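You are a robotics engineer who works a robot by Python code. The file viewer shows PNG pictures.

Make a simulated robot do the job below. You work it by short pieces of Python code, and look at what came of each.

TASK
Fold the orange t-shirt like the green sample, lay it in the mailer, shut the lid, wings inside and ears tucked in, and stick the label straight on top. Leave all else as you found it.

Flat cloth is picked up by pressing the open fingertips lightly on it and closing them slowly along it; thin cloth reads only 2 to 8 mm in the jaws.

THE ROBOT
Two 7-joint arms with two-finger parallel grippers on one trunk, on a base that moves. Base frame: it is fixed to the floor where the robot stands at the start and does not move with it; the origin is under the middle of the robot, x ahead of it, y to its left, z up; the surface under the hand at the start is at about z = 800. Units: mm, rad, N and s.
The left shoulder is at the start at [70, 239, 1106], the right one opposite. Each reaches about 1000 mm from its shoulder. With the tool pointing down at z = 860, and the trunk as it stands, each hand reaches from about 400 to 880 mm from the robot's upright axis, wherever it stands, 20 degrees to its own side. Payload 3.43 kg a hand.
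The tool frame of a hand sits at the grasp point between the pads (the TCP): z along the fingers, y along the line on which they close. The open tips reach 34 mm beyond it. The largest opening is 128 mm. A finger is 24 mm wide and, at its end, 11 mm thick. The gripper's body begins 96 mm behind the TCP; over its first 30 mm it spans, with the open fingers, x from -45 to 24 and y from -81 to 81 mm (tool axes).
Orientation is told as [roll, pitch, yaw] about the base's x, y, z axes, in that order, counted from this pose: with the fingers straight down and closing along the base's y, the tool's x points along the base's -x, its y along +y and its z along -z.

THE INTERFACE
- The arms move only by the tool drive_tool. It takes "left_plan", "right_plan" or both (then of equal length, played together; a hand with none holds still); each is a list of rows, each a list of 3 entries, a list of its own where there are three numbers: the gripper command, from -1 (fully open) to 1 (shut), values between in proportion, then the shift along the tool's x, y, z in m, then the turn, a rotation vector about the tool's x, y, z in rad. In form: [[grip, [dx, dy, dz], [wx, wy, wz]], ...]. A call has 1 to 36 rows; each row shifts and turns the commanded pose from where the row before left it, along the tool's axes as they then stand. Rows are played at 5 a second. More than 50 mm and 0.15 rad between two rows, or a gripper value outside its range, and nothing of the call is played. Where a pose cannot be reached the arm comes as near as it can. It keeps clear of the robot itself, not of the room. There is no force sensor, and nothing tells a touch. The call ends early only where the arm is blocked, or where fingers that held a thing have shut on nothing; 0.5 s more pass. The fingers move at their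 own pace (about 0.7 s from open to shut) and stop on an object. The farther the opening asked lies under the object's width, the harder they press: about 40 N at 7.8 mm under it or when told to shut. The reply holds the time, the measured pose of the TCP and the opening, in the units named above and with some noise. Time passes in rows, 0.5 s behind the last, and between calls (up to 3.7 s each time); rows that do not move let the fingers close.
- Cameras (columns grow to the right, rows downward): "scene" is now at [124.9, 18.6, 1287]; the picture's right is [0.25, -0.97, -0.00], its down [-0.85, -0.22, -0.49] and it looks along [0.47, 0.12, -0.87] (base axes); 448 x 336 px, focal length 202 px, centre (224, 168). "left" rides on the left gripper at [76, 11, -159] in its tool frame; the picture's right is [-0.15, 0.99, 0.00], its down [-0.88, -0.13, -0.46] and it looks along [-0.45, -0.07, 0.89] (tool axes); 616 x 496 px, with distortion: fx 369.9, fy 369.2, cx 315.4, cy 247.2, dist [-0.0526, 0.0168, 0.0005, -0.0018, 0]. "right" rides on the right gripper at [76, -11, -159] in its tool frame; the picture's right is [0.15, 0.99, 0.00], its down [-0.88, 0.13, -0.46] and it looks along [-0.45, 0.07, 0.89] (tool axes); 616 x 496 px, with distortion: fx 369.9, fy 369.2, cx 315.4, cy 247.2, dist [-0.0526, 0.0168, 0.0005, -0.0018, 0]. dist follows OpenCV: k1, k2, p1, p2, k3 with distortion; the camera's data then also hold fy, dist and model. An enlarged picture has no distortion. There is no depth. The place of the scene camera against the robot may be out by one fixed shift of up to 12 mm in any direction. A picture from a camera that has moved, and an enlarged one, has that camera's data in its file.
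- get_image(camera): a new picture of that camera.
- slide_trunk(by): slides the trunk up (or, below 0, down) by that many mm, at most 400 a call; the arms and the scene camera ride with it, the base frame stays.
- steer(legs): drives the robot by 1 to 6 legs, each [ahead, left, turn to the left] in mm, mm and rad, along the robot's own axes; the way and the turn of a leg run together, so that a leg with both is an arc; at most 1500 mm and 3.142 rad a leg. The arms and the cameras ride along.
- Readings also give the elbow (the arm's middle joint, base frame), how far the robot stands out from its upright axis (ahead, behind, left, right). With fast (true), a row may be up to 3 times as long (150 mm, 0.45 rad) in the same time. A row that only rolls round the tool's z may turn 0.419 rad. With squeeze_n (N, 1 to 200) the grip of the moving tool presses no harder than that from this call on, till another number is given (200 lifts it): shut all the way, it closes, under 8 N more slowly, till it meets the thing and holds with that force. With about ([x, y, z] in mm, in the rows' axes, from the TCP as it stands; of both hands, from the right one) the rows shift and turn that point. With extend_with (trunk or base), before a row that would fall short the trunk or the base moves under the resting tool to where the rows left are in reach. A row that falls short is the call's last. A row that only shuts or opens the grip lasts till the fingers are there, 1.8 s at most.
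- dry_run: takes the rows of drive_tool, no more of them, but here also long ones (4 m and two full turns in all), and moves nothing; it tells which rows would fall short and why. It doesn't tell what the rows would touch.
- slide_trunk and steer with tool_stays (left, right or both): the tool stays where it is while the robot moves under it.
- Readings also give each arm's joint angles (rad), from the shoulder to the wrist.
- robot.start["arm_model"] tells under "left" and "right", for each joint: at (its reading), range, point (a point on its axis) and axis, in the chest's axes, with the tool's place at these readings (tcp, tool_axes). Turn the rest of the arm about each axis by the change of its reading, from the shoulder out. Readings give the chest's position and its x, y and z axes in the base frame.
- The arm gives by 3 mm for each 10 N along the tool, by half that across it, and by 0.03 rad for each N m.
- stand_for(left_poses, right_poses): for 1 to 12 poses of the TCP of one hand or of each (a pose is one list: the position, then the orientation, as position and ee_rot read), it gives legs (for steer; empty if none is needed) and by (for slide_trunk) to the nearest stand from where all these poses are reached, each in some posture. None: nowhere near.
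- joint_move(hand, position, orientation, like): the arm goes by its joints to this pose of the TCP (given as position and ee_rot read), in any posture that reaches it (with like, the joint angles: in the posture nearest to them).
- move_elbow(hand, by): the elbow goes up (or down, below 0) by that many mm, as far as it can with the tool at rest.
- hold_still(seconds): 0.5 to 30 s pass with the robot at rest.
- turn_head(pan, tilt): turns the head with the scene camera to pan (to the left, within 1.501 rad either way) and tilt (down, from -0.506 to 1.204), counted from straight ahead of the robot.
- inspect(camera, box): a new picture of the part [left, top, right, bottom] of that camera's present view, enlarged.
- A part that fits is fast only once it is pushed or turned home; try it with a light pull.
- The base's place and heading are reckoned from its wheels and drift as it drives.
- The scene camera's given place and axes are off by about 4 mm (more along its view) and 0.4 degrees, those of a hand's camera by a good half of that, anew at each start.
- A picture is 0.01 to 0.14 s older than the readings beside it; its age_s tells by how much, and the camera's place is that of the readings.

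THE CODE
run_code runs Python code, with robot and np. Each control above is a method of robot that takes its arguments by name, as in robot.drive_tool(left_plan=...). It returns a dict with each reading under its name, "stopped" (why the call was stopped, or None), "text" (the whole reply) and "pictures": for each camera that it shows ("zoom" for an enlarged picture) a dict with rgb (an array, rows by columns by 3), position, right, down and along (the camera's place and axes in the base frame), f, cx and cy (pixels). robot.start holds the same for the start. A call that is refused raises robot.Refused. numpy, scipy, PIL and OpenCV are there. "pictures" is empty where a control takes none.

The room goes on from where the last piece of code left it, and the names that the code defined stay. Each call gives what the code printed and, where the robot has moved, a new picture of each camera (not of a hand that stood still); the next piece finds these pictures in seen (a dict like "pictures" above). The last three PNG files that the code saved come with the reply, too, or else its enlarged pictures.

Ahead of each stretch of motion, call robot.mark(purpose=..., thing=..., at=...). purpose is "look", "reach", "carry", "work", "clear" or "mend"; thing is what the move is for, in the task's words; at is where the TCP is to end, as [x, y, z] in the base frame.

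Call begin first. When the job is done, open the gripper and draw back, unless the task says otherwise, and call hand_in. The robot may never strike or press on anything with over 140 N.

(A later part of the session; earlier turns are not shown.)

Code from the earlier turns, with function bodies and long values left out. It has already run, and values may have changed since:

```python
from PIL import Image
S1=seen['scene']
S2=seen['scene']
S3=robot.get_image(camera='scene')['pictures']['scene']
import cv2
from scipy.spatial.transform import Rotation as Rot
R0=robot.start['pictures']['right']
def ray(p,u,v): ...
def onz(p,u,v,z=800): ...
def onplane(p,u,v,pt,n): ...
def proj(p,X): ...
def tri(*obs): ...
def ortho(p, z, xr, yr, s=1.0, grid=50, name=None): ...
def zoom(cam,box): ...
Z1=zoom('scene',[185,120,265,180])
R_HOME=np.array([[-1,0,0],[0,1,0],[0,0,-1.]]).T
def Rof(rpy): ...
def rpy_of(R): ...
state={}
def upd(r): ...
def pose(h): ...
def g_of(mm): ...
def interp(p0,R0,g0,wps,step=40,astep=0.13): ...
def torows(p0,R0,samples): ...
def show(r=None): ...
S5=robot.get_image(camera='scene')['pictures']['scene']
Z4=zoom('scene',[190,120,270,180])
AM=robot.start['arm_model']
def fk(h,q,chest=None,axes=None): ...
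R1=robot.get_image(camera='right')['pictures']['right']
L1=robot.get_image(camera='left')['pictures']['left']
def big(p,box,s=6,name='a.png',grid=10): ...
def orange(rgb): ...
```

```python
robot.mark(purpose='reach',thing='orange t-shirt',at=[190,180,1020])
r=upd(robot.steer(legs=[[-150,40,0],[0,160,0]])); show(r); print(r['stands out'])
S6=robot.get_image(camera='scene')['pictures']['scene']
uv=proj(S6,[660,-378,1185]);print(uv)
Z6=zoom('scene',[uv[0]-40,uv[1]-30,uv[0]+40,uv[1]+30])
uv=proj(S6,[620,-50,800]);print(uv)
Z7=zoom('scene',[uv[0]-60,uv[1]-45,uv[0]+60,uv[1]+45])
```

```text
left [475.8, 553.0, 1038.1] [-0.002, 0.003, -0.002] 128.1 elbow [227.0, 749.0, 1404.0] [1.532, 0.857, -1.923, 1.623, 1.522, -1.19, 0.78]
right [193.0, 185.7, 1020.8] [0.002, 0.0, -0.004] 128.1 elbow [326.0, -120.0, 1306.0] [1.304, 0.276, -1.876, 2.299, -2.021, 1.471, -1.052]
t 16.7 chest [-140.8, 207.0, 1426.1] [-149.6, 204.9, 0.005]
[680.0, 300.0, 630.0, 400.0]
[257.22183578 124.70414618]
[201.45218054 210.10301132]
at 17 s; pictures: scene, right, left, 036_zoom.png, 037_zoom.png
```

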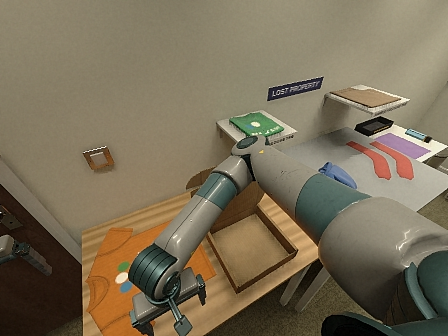

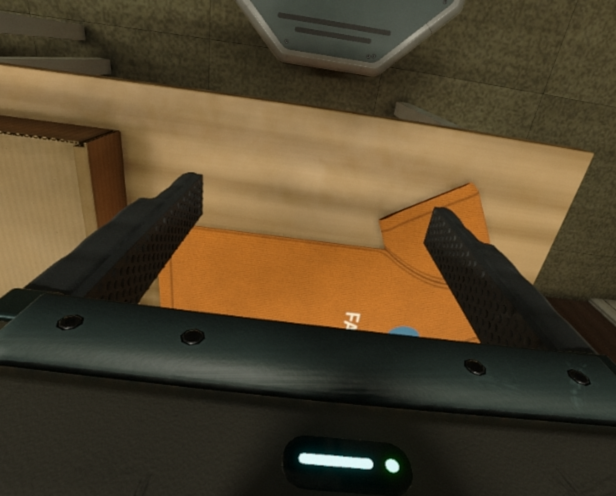

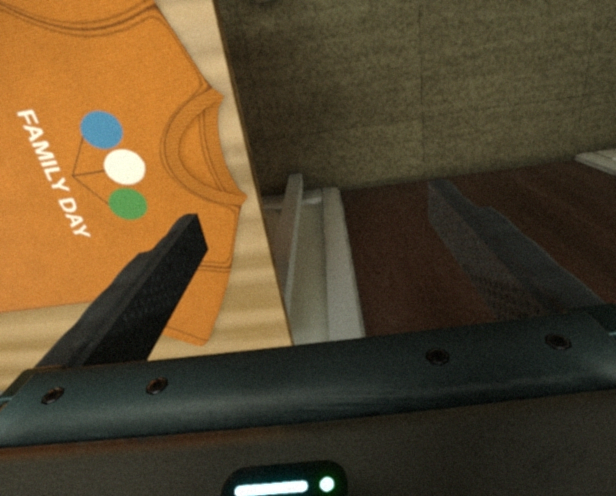

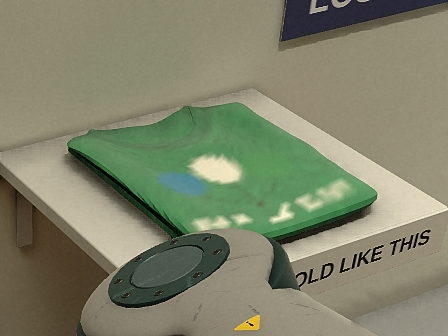

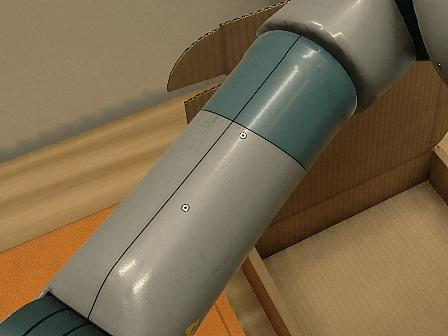

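```python
R2=seen['right'];L2=seen['left']
print(tri((Z1,99,151),(Z6,67,146)),tri((Z1,253,92),(Z6,186,106)),tri((Z1,134,126),(Z6,92,128)),tri((Z1,320,90),(Z6,240,103)))
a=ortho(Z6,1188,(520,820),(-530,-220),2.5,grid=25,name='a.png')
ortho(L2,801,(180,780),(150,520),1.6,name='b.png')
ortho(R2,801,(130,520),(-150,520),1.5,name='c.png')
```

```text
(array([ 765.5, -288.4, 1181.8]), [1.3, 1.3]) (array([ 783.7, -424.7, 1180.9]), [1.4, 1.4]) (array([ 780.9, -322.9, 1183.6]), [1.7, 1.7]) (array([ 759.8, -468.9, 1183.3]), [2.4, 2.4])
at 17 s; pictures: a.png, b.png, c.png
```

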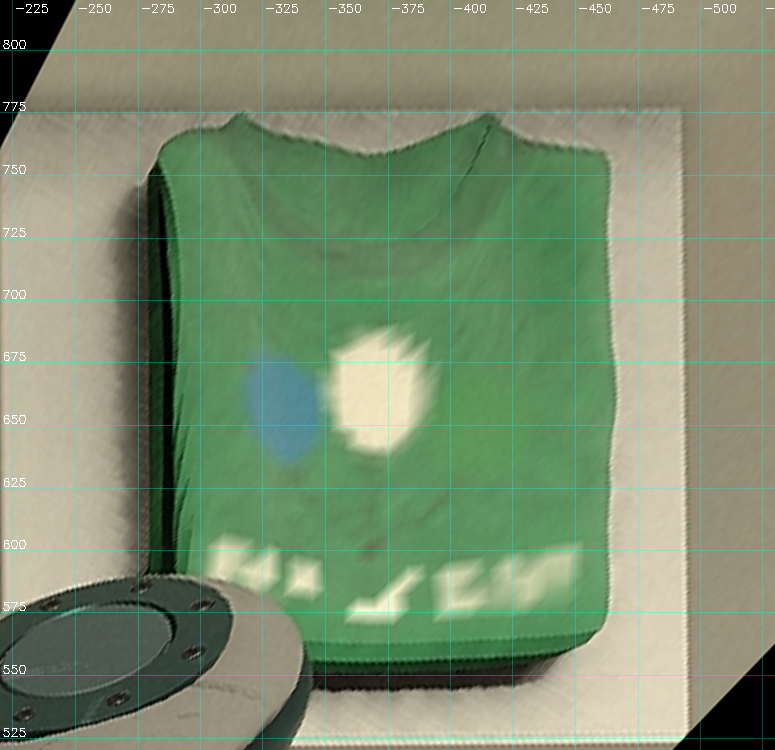

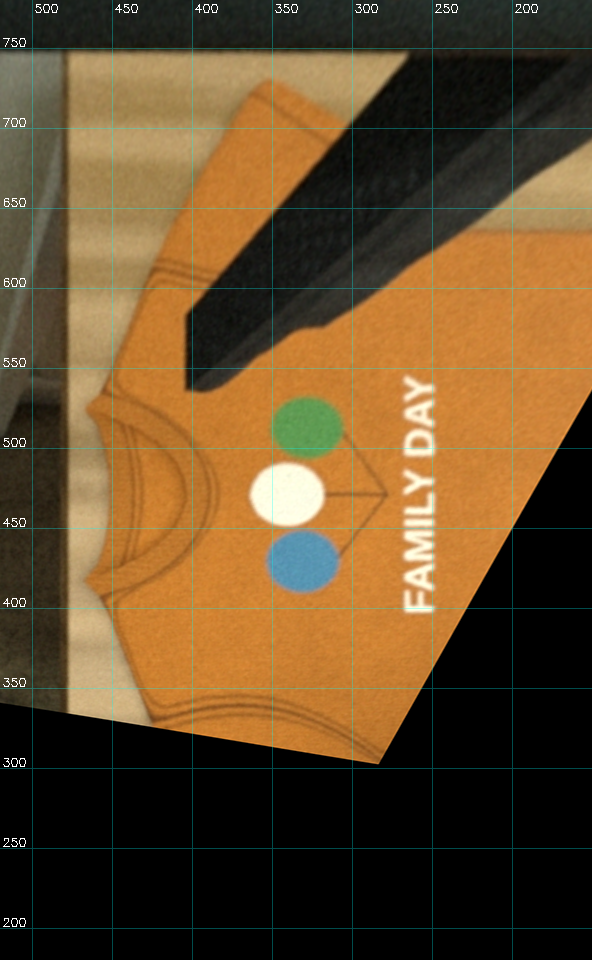

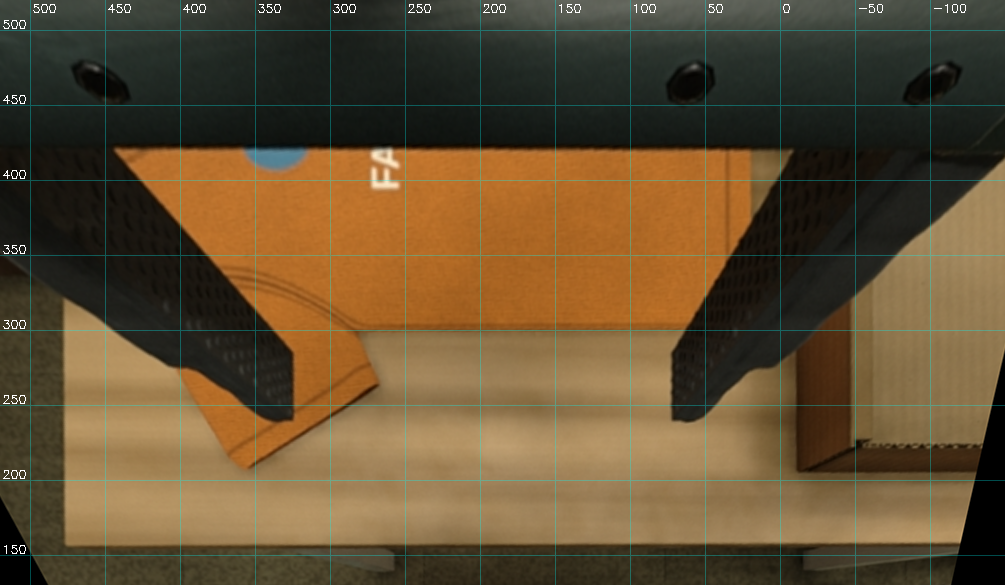

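```python
from scipy.interpolate import CubicSpline,PchipInterpolator
from scipy.spatial.transform import Slerp,RotationSpline
d2r=np.pi/180
def Rx(a):return Rot.from_rotvec([a*d2r,0,0]).as_matrix()
def Ry(a):return Rot.from_rotvec([0,a*d2r,0]).as_matrix()
def Rz(a):return Rot.from_rotvec([0,0,a*d2r]).as_matrix()
def ori(yaw,leany=0,leanx=0):
    "top of the hand leans to +y by leany, to +x by leanx (deg)"
    return Ry(leanx)@Rx(-leany)@Rz(yaw)@R_HOME
TIP=34.0
def tcp_of(tip,R): return np.array(tip,float)-R[:,2]*TIP
def tip_of(h):
    p,R=pose(h);return p+R[:,2]*TIP
def path(h,wps,start=None,smooth=True):
    """wps: list of (tip,R,gap_mm,nrows). Smooth path of the tip point."""
    if start is None:
        p,R=pose(h);start=(p+R[:,2]*TIP,R,gap[h])
    P=[np.array(start[0],float)];Rs=[start[1]];G=[start[2]];T=[0]
    for w in wps:
        P.append(np.array(w[0],float) if w[0] is not None else P[-1]);Rs.append(w[1] if w[1] is not None else Rs[-1]);G.append(w[2] if w[2] is not None else G[-1]);T.append(T[-1]+w[3])
    t=np.arange(1,T[-1]+1);P=np.array(P)
    if smooth and len(T)>2: pp=PchipInterpolator(T,P)(t)
    else: pp=np.stack([np.interp(t,T,P[:,i]) for i in range(3)],1)
    rr=Slerp(T,Rot.from_matrix(Rs))(t).as_matrix();gg=np.interp(t,T,G)
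    return [(tcp_of(a,b),b,g_of(c)) for a,b,c in zip(pp,rr,gg)]
gap={'left':128,'right':128}
last={}
def mk(h,s):
    p,R=pose(h);return torows(p,R,s)
def chk(rows):
    return round(max(np.linalg.norm(r[1]) for r in rows)*1000,1),round(max(np.linalg.norm(r[2]) for r in rows),3)
def dry(left=None,right=None):
    kw={}
    if left: kw['left_plan']=mk('left',left)
    if right: kw['right_plan']=mk('right',right)
    print({k:(len(v),chk(v)) for k,v in kw.items()},robot.dry_run(**kw)['text'])
def run(left=None,right=None,frm=None,quiet=False,**k):
    kw={}
    for h,s in(('left',left),('right',right)):
        if s:
            p,R=pose(h) if not(frm and h in last) else last[h][:2]
            kw[h+'_plan']=torows(p,R,s)
    r=upd(robot.drive_tool(**kw,**k))
    for h,s in(('left',left),('right',right)):
        if s:
            last[h]=s[-1];gap[h]=(1-s[-1][2])*64
            p,R=pose(h)
            if not quiet: print(h,'tip',tip_of(h).round(1),'err',(p-s[-1][0]).round(1),'rot err',(Rot.from_matrix(R@s[-1][1].T).as_rotvec()/d2r).round(1),'gap',state[h+'_finger_gap'],'elbow',state[h+'_elbow'],'q',state[h+'_joint angles'])
    if r.get('stopped'): print('STOPPED:',r['stopped'])
    return r
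RR1=ori(90,8);RL1=ori(-90)
sr=path('right',[((320,75,900),ori(68,6),70,9),((378,43,825),RR1,56,5)])
sl=path('left',[((400,455,900),ori(-68),70,9),((380,428,825),RL1,56,5)])
dry(sl,sr)
```

```text
{'left_plan': (14, (np.float64(20.3), np.float64(0.132))), 'right_plan': (14, (np.float64(23.0), np.float64(0.133)))} right hand would fall short: row 14 (row 14: joint 3, 7 at its end (1 is at the shoulder); short by 21.0 mm and 0.07 rad; another posture of the arm reaches the last pose; with extend_with the robot looks for a place from which the rows are in reach)
at 17 s; pictures: scene
```

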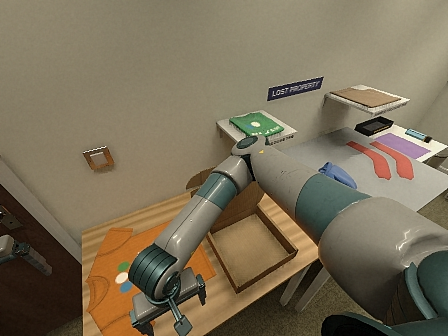

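```python
def boxpts(x,y,z): return np.array([[a,b,c] for a in x for b in y for c in z],float)
EDG=[(0,1),(0,2),(0,4),(1,3),(1,5),(2,3),(2,6),(3,7),(4,5),(4,6),(5,7),(6,7)]
def gboxes(h,g):
    s=1 if h=='left' else -1
    return {'f+':((-12,12),(g/2,g/2+11),(-20,34)),'f-':((-12,12),(-g/2-11,-g/2),(-20,34)),
            'F+':((-12,12),(g/2,g/2+17),(-100,-20)),'F-':((-12,12),(-g/2-17,-g/2),(-100,-20)),
            'rail':((-45,24),(-81,81),(-126,-96)),'hous':((-45,24),(-81,81),(-160,-126)),
            'wrist':((-45,45),(-45,45),(-290,-160)),'cam':((60,115),(11*s-25,11*s+25),(-200,-148))}
def drawbox(im,p,pts,s,off,col=(0,255,0)):
    uv=((proj(p,pts)-off+.5)*s).astype(int)
    for a,b in EDG: cv2.line(im,tuple(map(int,uv[a])),tuple(map(int,uv[b])),col,1)
def shifted(p,d):
    q=dict(p);q['position']=np.array(p['position'])+np.array(d);return q
p0=np.array([404.8,-178.6,1100.7]);Rr=Rof([0,0.003,-0.002])
for S,box,nm in((S1,(80,0,270,170),'a.png'),(S2,(150,60,310,300),'b.png')):
    s=4;l,t,r_,b=box;im=cv2.resize(S['rgb'][t:b,l:r_],None,fx=s,fy=s,interpolation=cv2.INTER_CUBIC)
    im=np.clip(im*1.6,0,255).astype(np.uint8)
    for k,bx in gboxes('right',128).items(): drawbox(im,shifted(S,(0,-8,0)),boxpts(*bx)@Rr.T+p0,s,np.array([l,t]))
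    Image.fromarray(im).save(nm)
```

```text
at 17 s; pictures: a.png, b.png
```

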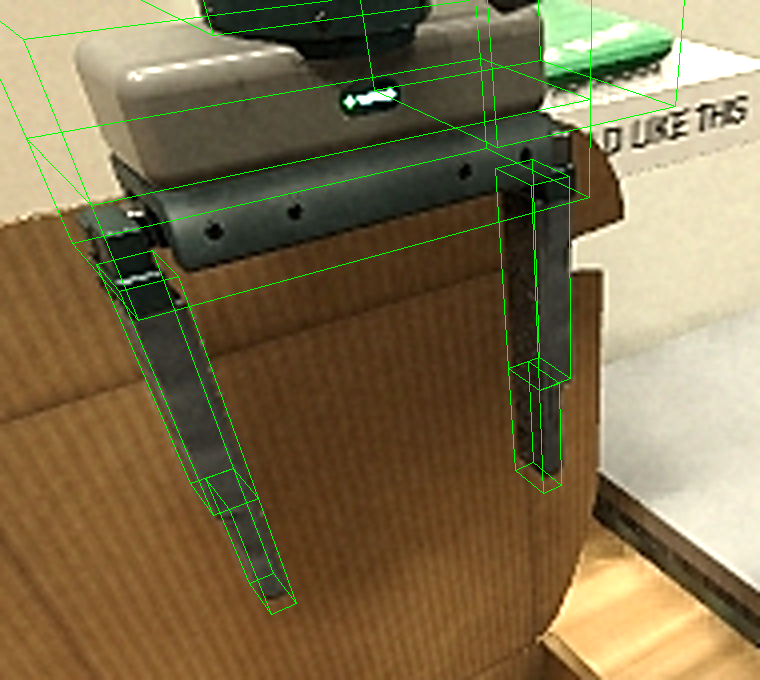

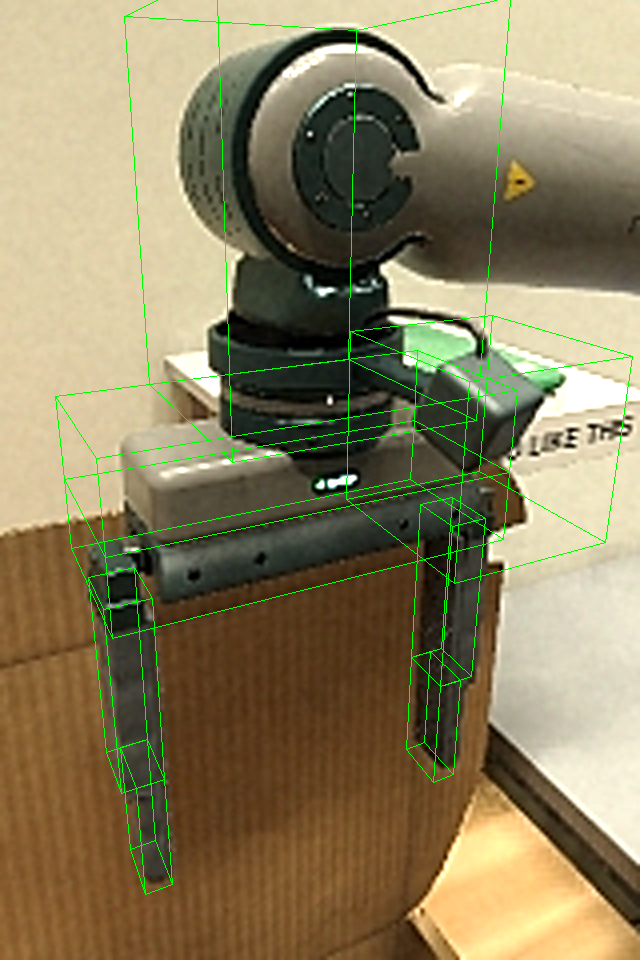

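```python
def gboxes(h,g):
    s=1 if h=='left' else -1
    return {'f+':((-12,12),(g/2,g/2+11),(-20,34)),'f-':((-12,12),(-g/2-11,-g/2),(-20,34)),
            'F+':((-12,12),(g/2,g/2+17),(-115,-20)),'F-':((-12,12),(-g/2-17,-g/2),(-115,-20)),
            'rail':((-45,24),(-68,68),(-126,-96)),'hous':((-45,26),(-70,70),(-155,-126)),
            'wrist':((-42,42),(-42,42),(-290,-155)),'cam':((62,104),(11*s-18,11*s+18),(-192,-150))}
RV=ori(-90)
sr=path('right',[((330,75,900),ori(-68),70,9),((380,38,822),RV,56,5)])
sl=path('left',[((400,455,900),ori(-68),70,9),((380,428,822),RV,56,5)])
dry(sl,sr)
```

```text
{'left_plan': (14, (np.float64(20.1), np.float64(0.132))), 'right_plan': (14, (np.float64(24.5), np.float64(0.131)))} every row is in reach
at 17 s; pictures: scene
```

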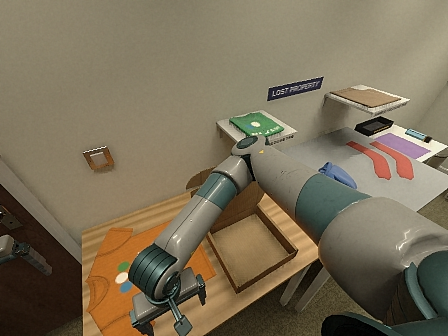

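```python
RP=ori(-90,0,-30);RP2=ori(-90,0,-40)
def poses(y): return [(tcp_of(t,R),R,g) for t,R,g in [((380,y,801),RV,0),((270,y,1150),RP,1),((445,y,955),RP,1),((280,y,812),RP2,1),((240,y,880),RP2,0)]]
dry(sl+poses(430),sr+poses(38))
robot.mark(purpose='reach',thing='orange t-shirt',at=[380,428,856])
r=run(sl,sr)
r=upd(robot.turn_head(pan=0.0,tilt=1.05))
```

```text
{'left_plan': (19, (np.float64(367.1), np.float64(0.524))), 'right_plan': (19, (np.float64(367.1), np.float64(0.524)))} left hand would fall short: row 16, 17 (row 16: joint 4 at its end (1 is at the shoulder); short by 111.0 mm and 0.175 rad; another posture of the arm reaches the last pose; with extend_with the robot looks for a place from which the rows are in reach)
right hand would fall short: row 16, 17, 18, 19 (row 16: joint 4 at its end (1 is at the shoulder); short by 103.0 mm and 0.157 rad; another posture of the arm reaches the last pose; with extend_with the robot looks for a place from which the rows are in reach)
left tip [379.7 426.9 823. ] err [-0.4 -1.   1. ] rot err [-0.1 -0.1  0.1] gap 56.1 elbow [272.0, 668.0, 1310.0] q [1.297, 0.609, -2.128, 1.695, 1.178, -0.913, -0.281]
right tip [379.8  37.  823.2] err [-0.3 -1.   1.2] rot err [ 0.  -0.2  0.1] gap 56.1 elbow [240.0, -245.0, 1227.0] q [1.021, 0.588, -1.695, 1.679, -2.108, 1.216, -0.354]
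at 22 s; pictures: scene, right, left
```

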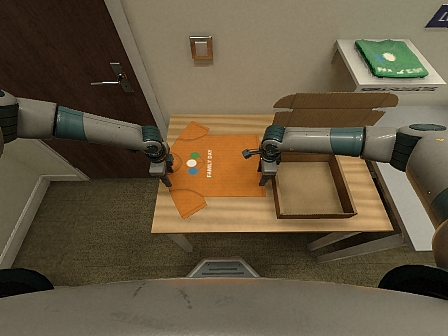

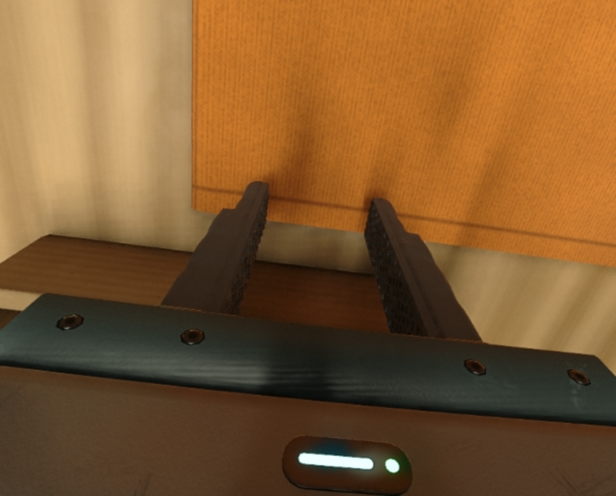

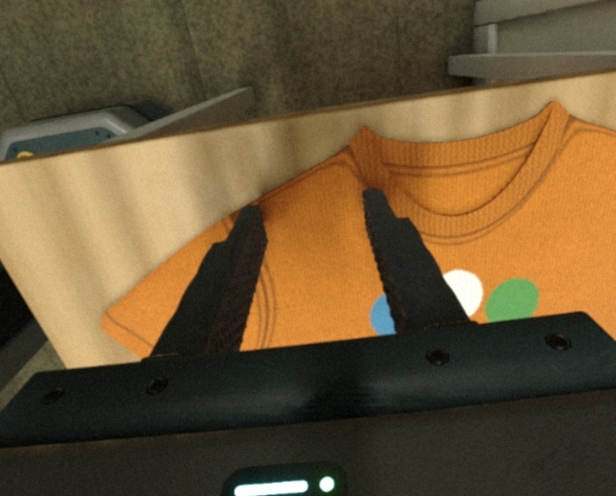

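```python
R3=seen['right'];L3=seen['left'];S7=seen['scene']
ortho(R3,801,(280,500),(-20,160),3.5,grid=20,name='a.png')
ortho(L3,801,(200,560),(300,500),2.5,grid=20,name='b.png')
print('hem corner',onz(R3,191.5,209,801),tri((R3,191.5,209),(R1,360.3,111.8)))
print('collar tips',onz(L3,364,125.5,801),onz(L3,556,100,801),tri((L3,364,125.5),(L2,223,96)),tri((L3,556,100),(L2,246,198)))
def poses(y): return [(tcp_of(t,R),R,g) for t,R,g in [((380,y,801),RV,0),((280,y,1150),RV,1),((445,y,955),RP,1),((280,y,812),RP2,1),((240,y,880),RP2,0)]]
dry(poses(430),poses(38))
```

```text
hem corner [303.23915384  19.37427539 801.        ] (array([301.9,  18.8, 798.6]), [0.8, 0.8])
collar tips [414.03110038 466.0693198  801.        ] [522.25197286 465.47607061 801.        ] (array([418.1, 459.9, 768.9]), [0.9, 0.9]) (array([531.3, 462.3, 786.5]), [0.6, 0.6])
{'left_plan': (5, (np.float64(363.0), np.float64(0.524))), 'right_plan': (5, (np.float64(363.0), np.float64(0.524)))} right hand would fall short: row 4, 5 (row 4: joint 5 at its end (1 is at the shoulder); short by 140.0 mm and 0.105 rad; another posture of the arm reaches the last pose; with extend_with the robot looks for a place from which the rows are in reach)
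at 22 s; pictures: scene, a.png, b.png
```

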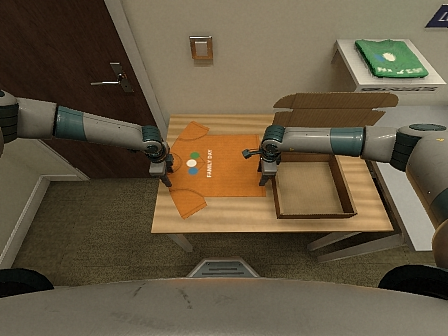

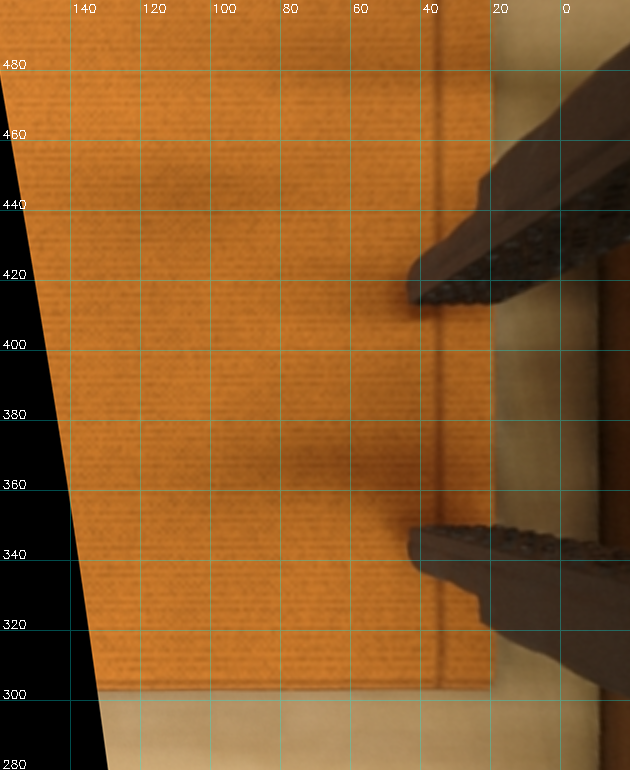

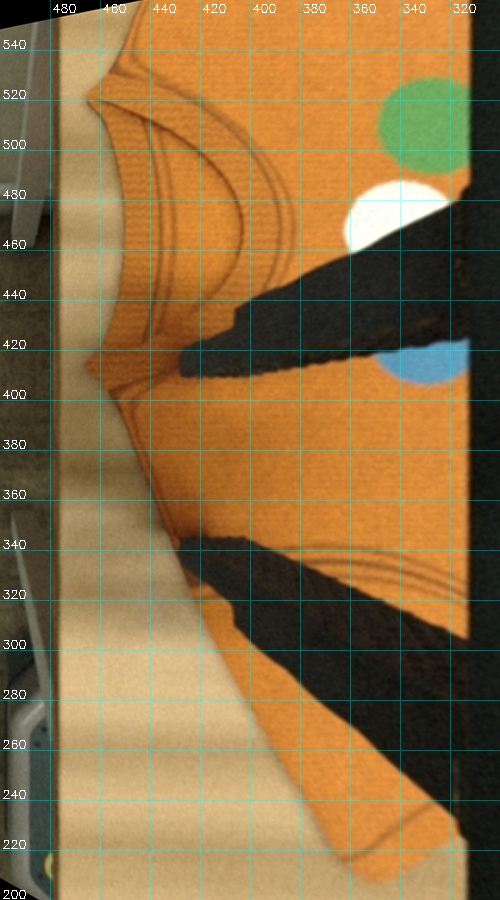

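```python
def tryplan(h,lst):
    s=[(tcp_of(t,R),R,1) for t,R in lst]
    t=robot.dry_run(**{h+'_plan':mk(h,s)})['text'];return t[:170]
for h,y in(('right',38),('left',419)):
  for pit in(-20,-30,-40):
    for ly in ((0,-15,15) if h=='right' else (0,)):
        Rp=ori(-90,ly,pit);Rm=ori(-90,max(ly,0),-25)
        print(h,pit,ly,tryplan(h,[((380,y,801),RV),((280,y,1150),RV),((445,y,955),Rm),((285,y,812),Rp),((250,y,870),Rp)]))
```

```text
right -20 0 every row is in reach
right -20 -15 every row is in reach
right -20 15 every row is in reach
right -30 0 right hand would fall short: row 4, 5 (row 4: joint 3, 5 at its end (1 is at the shoulder); short by 56.0 mm and 0.035 rad; another posture of the arm reaches the last po
right -30 -15 right hand would fall short: row 4, 5 (row 4: joint 5 at its end (1 is at the shoulder); short by 83.0 mm and 0.105 rad; another posture of the arm reaches the last pose;
right -30 15 every row is in reach
right -40 0 right hand would fall short: row 4, 5 (row 4: joint 5 at its end (1 is at the shoulder); short by 119.0 mm and 0.14 rad; another posture of the arm reaches the last pose;
right -40 -15 right hand would fall short: row 4, 5 (row 4: joint 5 at its end (1 is at the shoulder); short by 129.0 mm and 0.209 rad; another posture of the arm reaches the last pose
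right -40 15 every row is in reach
left -20 0 every row is in reach
left -30 0 every row is in reach
left -40 0 every row is in reach
at 22 s; pictures: scene
```

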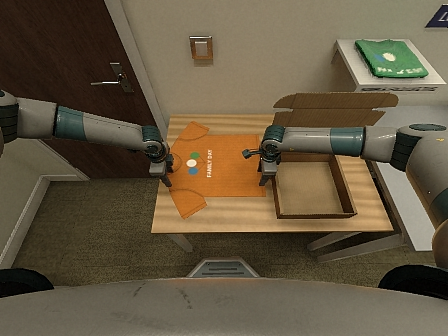

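```python
def jac(h,q,chest=None):
    t,R,pts,axs=fk(h,q,chest)
    J=np.vstack([np.cross(axs,t-pts).T/300,axs.T]);return t,R,pts,J
def ik(h,q,p,R,chest=None,it=40):
    q=np.array(q,float)
    for i in range(it):
        t,Rc,pts,J=jac(h,q,chest)
        e=np.r_[(p-t)/300,Rot.from_matrix(R@Rc.T).as_rotvec()]
        n=np.linalg.norm(e)
        if n<1e-4:break
        if n>.2:e*=.2/n
        q=q+J.T@np.linalg.solve(J@J.T+1e-4*np.eye(6),e)
    return q,n
def lim(h,q):
    r=np.array(AM[h]['range']);return np.minimum(q-r[:,0],r[:,1]-q)
def family(h,q,p,R,chest=None,n=10,st=0.15):
    q0,e=ik(h,q,p,R,chest,200);out=[q0]
    for sg in(1,-1):
        q=q0.copy();prev=None
        for i in range(n):
            v=np.linalg.svd(jac(h,q,chest)[3])[2][-1]
            if prev is None: v=v*np.sign(v[0])*sg
            elif v@prev<0:v=-v
            prev=v;q,e=ik(h,q+v*st,p,R,chest)
            out.append(q) if sg>0 else out.insert(0,q)
    return out
for q in family('right',state['right_joint angles'],tcp_of((280,38,812),RP2),RP2,st=.25):
    print(q.round(2),'elbow',fk('right',q)[2][3].round(0),'margin',lim('right',q).min().round(2))
print()
for q in family('right',state['right_joint angles'],*pose('right'),n=5,st=.25):
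    print(q.round(2),'elbow',fk('right',q)[2][3].round(0),'margin',lim('right',q).min().round(2))
```

```text
[-0.39  0.14 -0.34  2.08 -3.42  1.02 -1.13] elbow [-209.  -84. 1021.] margin -0.56
[-0.34  0.26 -0.46  2.08 -3.45  1.06 -0.96] elbow [-187. -130. 1022.] margin -0.59
[-0.27  0.37 -0.59  2.08 -3.47  1.11 -0.8 ] elbow [-159. -171. 1027.] margin -0.61
[-0.19  0.46 -0.72  2.08 -3.48  1.16 -0.64] elbow [-127. -206. 1036.] margin -0.62
[-0.1   0.55 -0.87  2.08 -3.48  1.21 -0.49] elbow [ -91. -235. 1047.] margin -0.62
[ 0.01  0.61 -1.03  2.08 -3.48  1.25 -0.35] elbow [ -54. -257. 1059.] margin -0.62
[ 0.13  0.66 -1.19  2.08 -3.47  1.3  -0.22] elbow [ -17. -272. 1073.] margin -0.6
[ 0.26  0.69 -1.36  2.08 -3.45  1.34 -0.1 ] elbow [  21. -282. 1088.] margin -0.59
[ 0.39  0.7  -1.53  2.08 -3.43  1.37  0.02] elbow [  58. -286. 1104.] margin -0.57
[ 0.52  0.7  -1.7   2.08 -3.41  1.41  0.14] elbow [  94. -284. 1120.] margin -0.54
[ 0.65  0.68 -1.87  2.08 -3.38  1.44  0.27] elbow [ 130. -278. 1138.] margin -0.52
[ 0.77  0.64 -2.03  2.08 -3.34  1.47  0.39] elbow [ 166. -265. 1156.] margin -0.48
[ 0.88  0.58 -2.19  2.08 -3.31  1.49  0.53] elbow [ 201. -247. 1175.] margin -0.44
[ 0.99  0.51 -2.35  2.08 -3.26  1.51  0.67] elbow [ 234. -221. 1194.] margin -0.4
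[ 1.08  0.42 -2.49  2.08 -3.21  1.53  0.82] elbow [ 265. -189. 1214.] margin -0.35
[ 1.15  0.31 -2.62  2.08 -3.16  1.53  0.98] elbow [ 291. -149. 1232.] margin -0.3
[ 1.21  0.19 -2.75  2.08 -3.11  1.53  1.14] elbow [ 310. -104. 1249.] margin -0.25
[ 1.25  0.07 -2.87  2.08 -3.05  1.52  1.3 ] elbow [ 322.  -54. 1263.] margin -0.31
[ 1.28 -0.07 -2.99  2.08 -3.    1.5   1.47] elbow [ 3.250e+02 -1.000e+00  1.274e+03] margin -0.42
[ 1.3  -0.2  -3.1   2.08 -2.95  1.48  1.63] elbow [ 320.   53. 1281.] margin -0.54
[ 1.29 -0.34 -3.22  2.08 -2.91  1.44  1.8 ] elbow [ 306.  105. 1284.] margin -0.65

[ 0.49  0.44 -0.86  1.67 -2.5   1.67 -0.76] elbow [ 131. -194. 1085.] margin 0.34
[ 0.58  0.5  -1.01  1.67 -2.4   1.59 -0.67] elbow [ 153. -215. 1110.] margin 0.42
[ 0.68  0.54 -1.18  1.67 -2.31  1.5  -0.58] elbow [ 176. -230. 1137.] margin 0.5
[ 0.79  0.57 -1.35  1.67 -2.24  1.41 -0.5 ] elbow [ 198. -240. 1166.] margin 0.6
[ 0.91  0.59 -1.52  1.67 -2.17  1.31 -0.43] elbow [ 221. -244. 1196.] margin 0.69
[ 1.02  0.58 -1.7   1.67 -2.1   1.21 -0.36] elbow [ 243. -243. 1226.] margin 0.76
[ 1.13  0.56 -1.87  1.67 -2.04  1.11 -0.3 ] elbow [ 264. -236. 1256.] margin 0.7
[ 1.24  0.52 -2.04  1.67 -1.98  1.   -0.24] elbow [ 284. -224. 1287.] margin 0.53
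[ 1.34  0.47 -2.21  1.67 -1.93  0.88 -0.18] elbow [ 304. -205. 1317.] margin 0.36
[ 1.43  0.4  -2.37  1.67 -1.87  0.75 -0.12] elbow [ 321. -180. 1346.] margin 0.2
[ 1.51  0.31 -2.53  1.67 -1.82  0.61 -0.06] elbow [ 336. -148. 1373.] margin 0.04
at 22 s; pictures: none, as the robot has not moved
```

```python
robot.mark(purpose='reach',thing='orange t-shirt',at=[380,419,832])
sl=path('left',[((379.5,420,806),RV,56,3),((379.5,420,798),RV,56,3)])
sr=path('right',[((380.5,38,806),RV,56,3),((380.5,38,798),RV,56,3)])
r=run(sl,sr)
```

```text
left tip [379.1 420.1 802.2] err [-0.5  0.   4.2] rot err [ 0.2 -0.1 -0. ] gap 56.1 elbow [274.0, 655.0, 1294.0] q [1.255, 0.576, -2.124, 1.639, 1.164, -0.899, -0.283]
right tip [380.3  37.9 802. ] err [-0.1 -0.1  4. ] rot err [-0.   0.2  0.1] gap 56.1 elbow [239.0, -235.0, 1216.0] q [0.993, 0.564, -1.698, 1.613, -2.112, 1.185, -0.382]
at 24 s; pictures: scene, right, left
```

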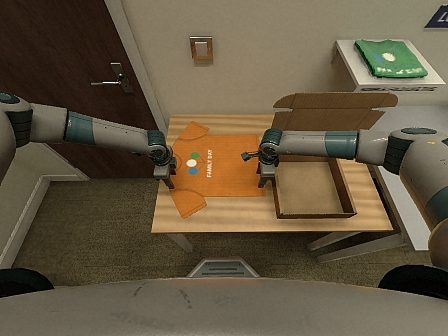

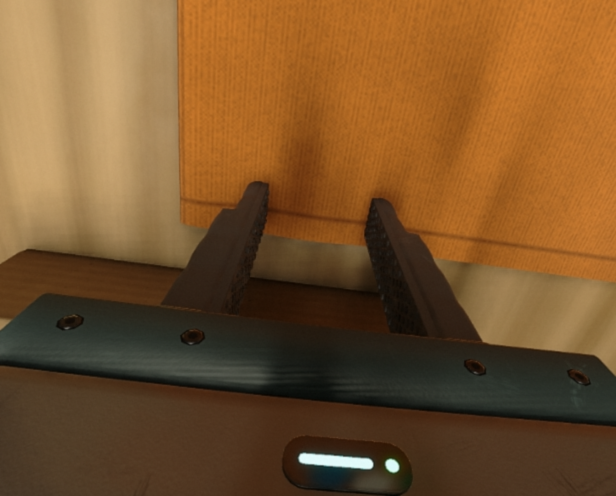

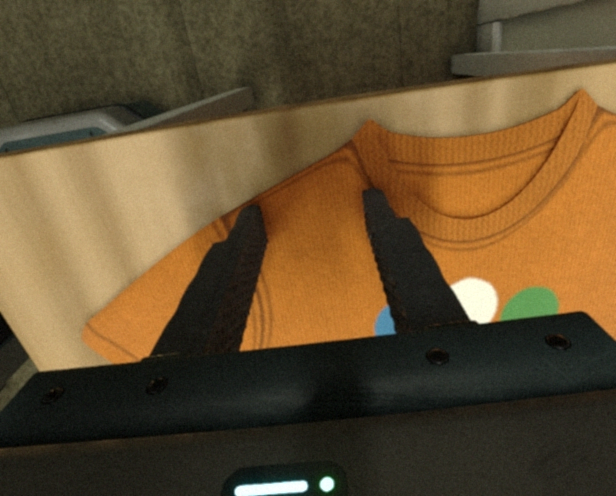

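```python
robot.mark(purpose='work',thing='orange t-shirt',at=[380,420,836])
rows=[[g_of(g),[0,0,0.001 if i==0 else 0],[0,0,0]] for i,g in enumerate([52,46,40,34,28,22,16,10,4,0,0])]
r=upd(robot.drive_tool(left_plan=rows,right_plan=rows));gap['left']=gap['right']=0;show(r)
print(tip_of('left'),tip_of('right'))
```

```text
left [380.0, 419.6, 836.2] [0.002, -0.004, -1.573] 4.2 elbow [274.0, 656.0, 1293.0] [1.255, 0.578, -2.121, 1.635, 1.169, -0.894, -0.293]
right [381.3, 38.5, 836.0] [-0.003, 0.002, -1.569] 5.2 elbow [239.0, -235.0, 1216.0] [0.993, 0.562, -1.696, 1.609, -2.108, 1.183, -0.387]
t 30.8 chest [-143.2, 205.9, 1425.8] [-149.6, 204.9, 0.005]
[380.06770009 419.46385112 802.20034   ] [381.19787817  38.56781631 802.000221  ]
at 31 s; pictures: scene, right, left
```

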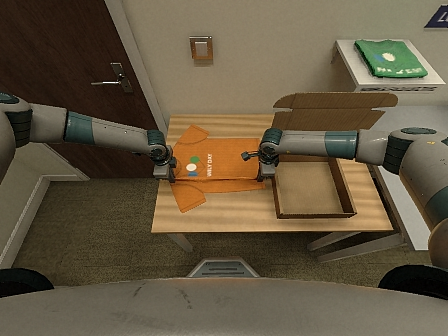

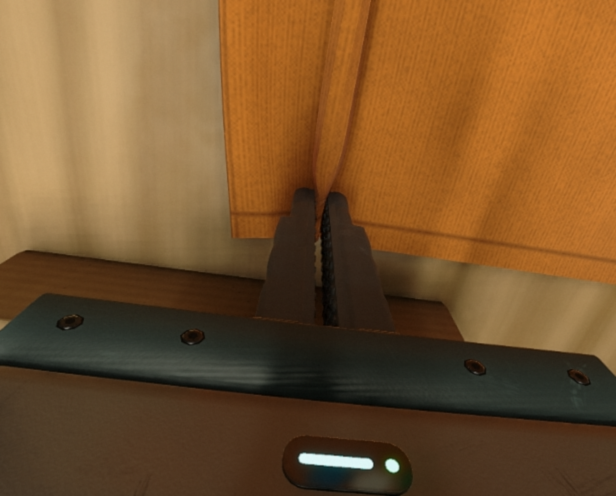

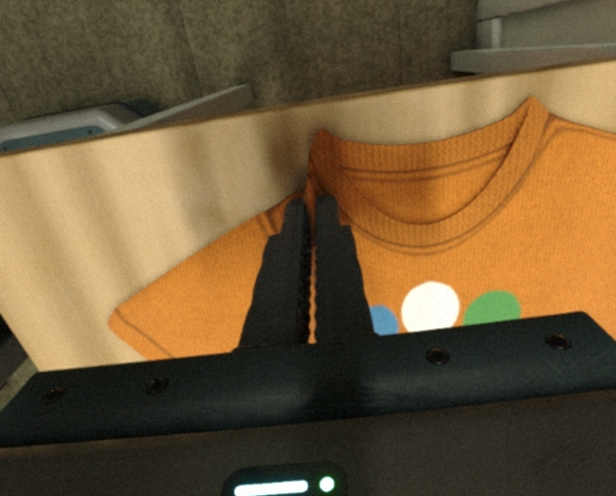

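```python
robot.mark(purpose='work',thing='orange t-shirt',at=[275,421,1184])
def lift(y0,y1): return [((378,y0,815),RV,0,2),((345,y1,930),RV,0,5),((290,y1,1090),RV,0,7),((275,y1,1150),RV,0,5)]
sl=path('left',lift(420,421.5));sr=path('right',lift(38,37.5))
r=run(sl,sr)
```

```text
left tip [ 275.3  420.1 1144.7] err [ 0.5 -1.6 -5.3] rot err [ 0.3  0.4 -0. ] gap 4.2 elbow [225.0, 743.0, 1498.0] q [1.845, 0.838, -1.943, 2.396, 1.578, -1.332, -0.047]
right tip [ 274.6   38.3 1144.6] err [-0.5  1.  -5.4] rot err [-0.3 -0.1 -0. ] gap 5.0 elbow [260.0, -297.0, 1388.0] q [1.445, 0.737, -1.454, 2.386, -1.616, 1.665, 0.07]
at 35 s; pictures: scene, right, left
```

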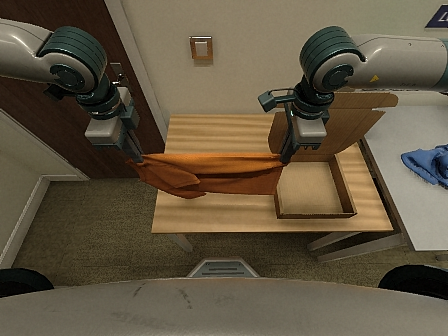

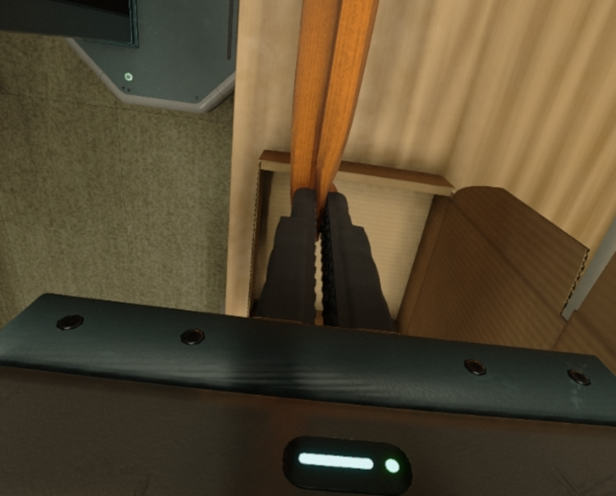

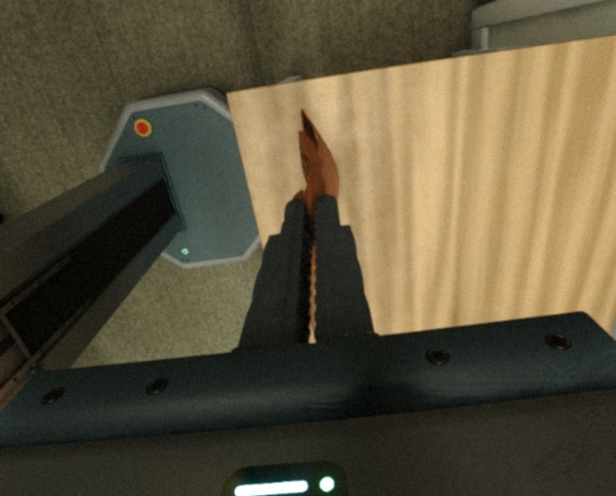

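```python
S8=seen['scene'];R4=seen['right'];L4=seen['left']
Z8=zoom('scene',[120,110,300,245])
def orthoplane(p,o,eu,ev,ur,vr,s=1.5,grid=50,name='a.png',gain=1.0):
    us=np.arange(ur[0],ur[1],np.sign(ur[1]-ur[0])/s);vs=np.arange(vr[0],vr[1],np.sign(vr[1]-vr[0])/s)
    U,V=np.meshgrid(us,vs);P=np.array(o,float)+U[...,None]*np.array(eu,float)+V[...,None]*np.array(ev,float)
    uv=proj(p,P).astype(np.float32)
    im=cv2.remap(np.ascontiguousarray(p['rgb']),uv[...,0],uv[...,1],cv2.INTER_CUBIC);im=np.clip(im*gain,0,255).astype(np.uint8);ov=im.copy();tx=[]
    for u in range(int(np.ceil(min(ur)/grid))*grid,int(max(ur)),grid):
        c=int(round(abs(u-ur[0])*s));cv2.line(ov,(c,0),(c,im.shape[0]),(0,255,255),1);tx.append((str(u),(c+2,12)))
    for v in range(int(np.ceil(min(vr)/grid))*grid,int(max(vr)),grid):
        c=int(round(abs(v-vr[0])*s));cv2.line(ov,(0,c),(im.shape[1],c),(0,255,255),1);tx.append((str(v),(2,c-2)))
    im=cv2.addWeighted(im,.75,ov,.25,0)
    for t,xy in tx: cv2.putText(im,t,xy,0,.4,(255,255,255),1)
    Image.fromarray(im).save(name)
orthoplane(shifted(Z8,(0,-10,0)),(272,0,0),(0,1,0),(0,0,1),(520,-30),(1200,780),1.6,name='a.png',gain=1.4)
Image.fromarray(cv2.resize(Z8['rgb'],None,fx=2,fy=2,interpolation=cv2.INTER_CUBIC)).save('b.png')
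```

```text
at 36 s; pictures: a.png, b.png
```

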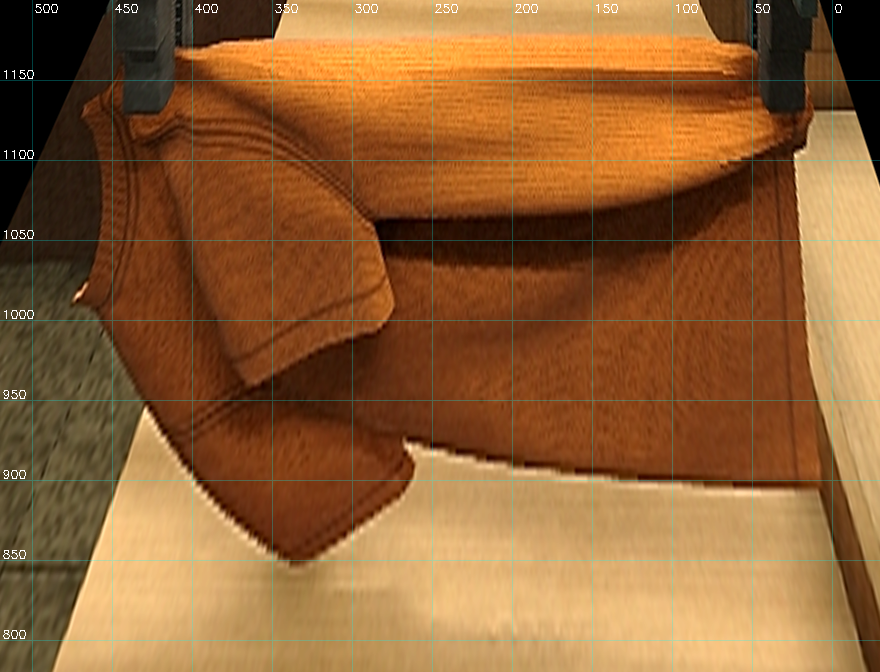

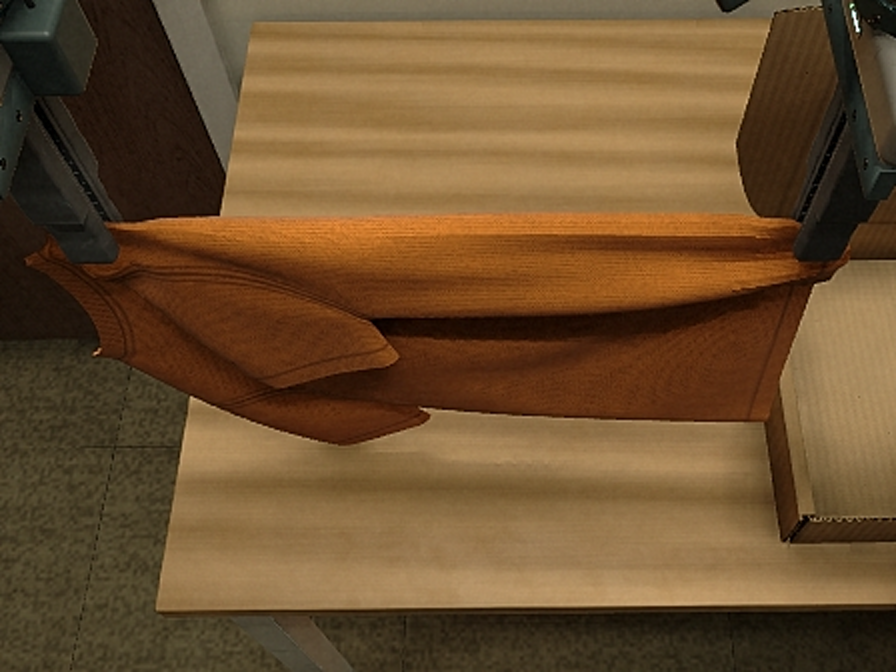

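```python
a=zoom('scene',[240,130,315,186]);b=zoom('scene',[120,130,195,186])
Image.fromarray(np.clip(cv2.resize(a['rgb'],None,fx=2,fy=2,interpolation=cv2.INTER_CUBIC)*1.5,0,255).astype(np.uint8)).save('a.png')
Image.fromarray(np.clip(cv2.resize(b['rgb'],None,fx=2,fy=2,interpolation=cv2.INTER_CUBIC)*1.5,0,255).astype(np.uint8)).save('b.png')
c=zoom('right',[230,80,430,280]);Image.fromarray(c['rgb']).save('c.png')
```

```text
at 36 s; pictures: a.png, b.png, c.png
```

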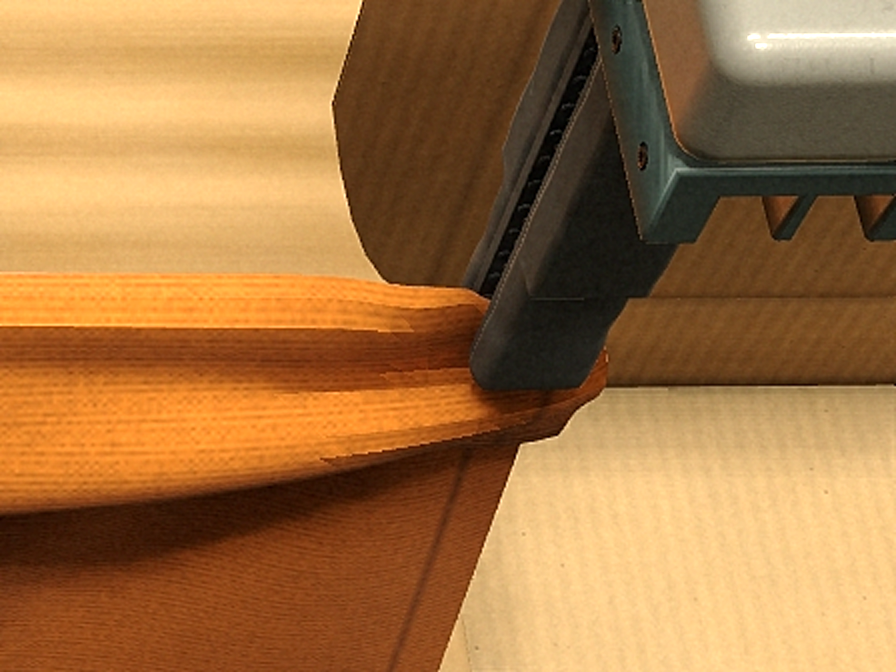

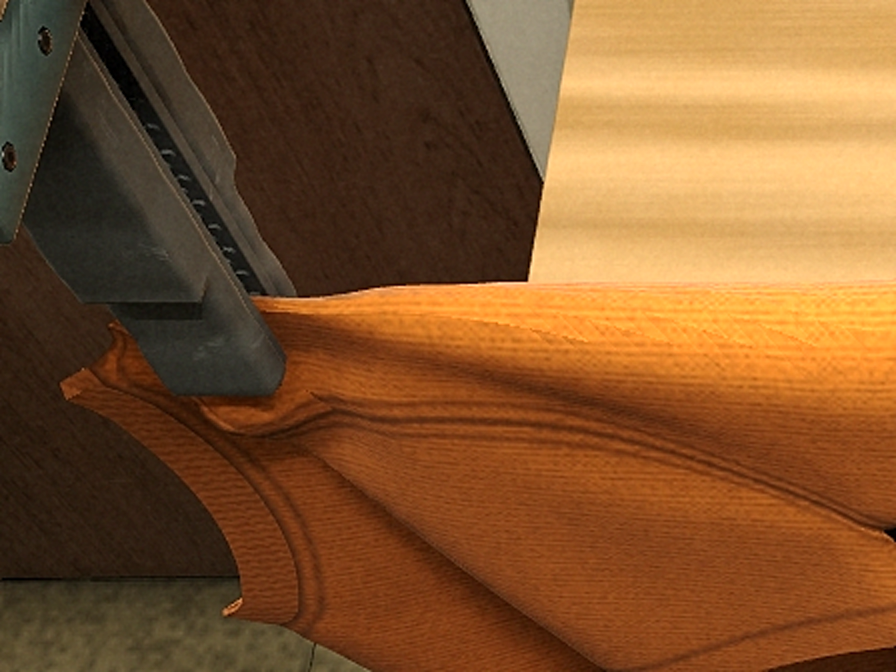

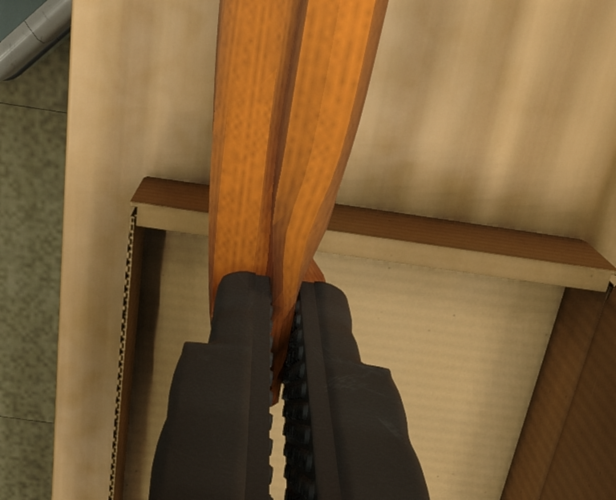

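```python
cmd={}
def sync(h): cmd[h]=pose(h)
def start_of(h):
    p,R=cmd[h];return (p+R[:,2]*TIP,R,gap[h])
_path=path
def path(h,wps,start=None,smooth=True): return _path(h,wps,start or start_of(h),smooth)
def mk(h,s): return torows(*cmd[h],s)
def run(left=None,right=None,quiet=False,**k):
    kw={h+'_plan':mk(h,s) for h,s in(('left',left),('right',right)) if s}
    r=upd(robot.drive_tool(**kw,**k))
    for h,s in(('left',left),('right',right)):
        if s:
            cmd[h]=s[-1][:2];gap[h]=(1-s[-1][2])*64
            p,R=pose(h)
            if not quiet: print(h,'tip',tip_of(h).round(1),'err',(p-s[-1][0]).round(1),'rot err',(Rot.from_matrix(R@s[-1][1].T).as_rotvec()/d2r).round(1),'gap',state[h+'_finger_gap'],'elbow',state[h+'_elbow'],'q',state[h+'_joint angles'])
    if r.get('stopped'): print('STOPPED:',r['stopped'],'\n',r['text'])
    elif 'short' in r['text'] or 'block' in r['text']: print(r['text'])
    return r
sync('left');sync('right')
cmd['left'][0][1]+=0.7;cmd['right'][0][1]-=0.7
def lay(y): return [((218,y,1138),ori(-90,0,14),0,6),((270,y,1100),ori(-90,0,6),0,5),((345,y,1035),ori(-90,0,-8),0,5),((390,y,1003),ori(-90,0,-17),0,3),((433,y,962),ori(-90,0,-25),0,5)]
sl=path('left',lay(423));sr=path('right',lay(39.5))
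dry(sl,sr)
```

```text
{'left_plan': (24, (np.float64(20.0), np.float64(0.052))), 'right_plan': (24, (np.float64(20.0), np.float64(0.052)))} every row is in reach
at 36 s; pictures: scene
```

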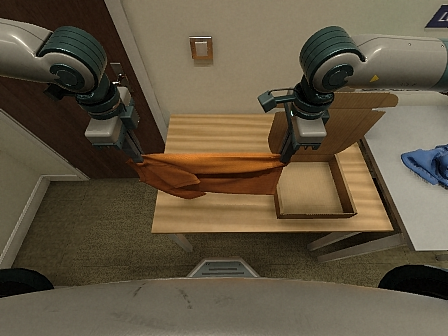

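```python
robot.mark(purpose='work',thing='orange t-shirt',at=[419,423,993])
r=run(sl,sr)
Z9=zoom('scene',[135,120,295,240])
ortho(shifted(Z9,(0,-10,0)),802,(150,560),(-60,520),1.6,name='a.png')
```

```text
left tip [433.  422.5 962.4] err [-0.  -0.6  0.4] rot err [ 0.1 -0.1  0.2] gap 4.2 elbow [253.0, 714.1, 1367.0] q [1.438, 0.745, -2.072, 2.089, 0.67, -1.126, 0.113]
right tip [432.5  40.2 961.8] err [-0.4  0.6 -0.1] rot err [ 0.1  0.2 -0. ] gap 4.6 elbow [239.0, -283.0, 1276.0] q [1.134, 0.695, -1.665, 2.07, -2.491, 1.367, -0.061]
at 42 s; pictures: scene, right, left, a.png
```

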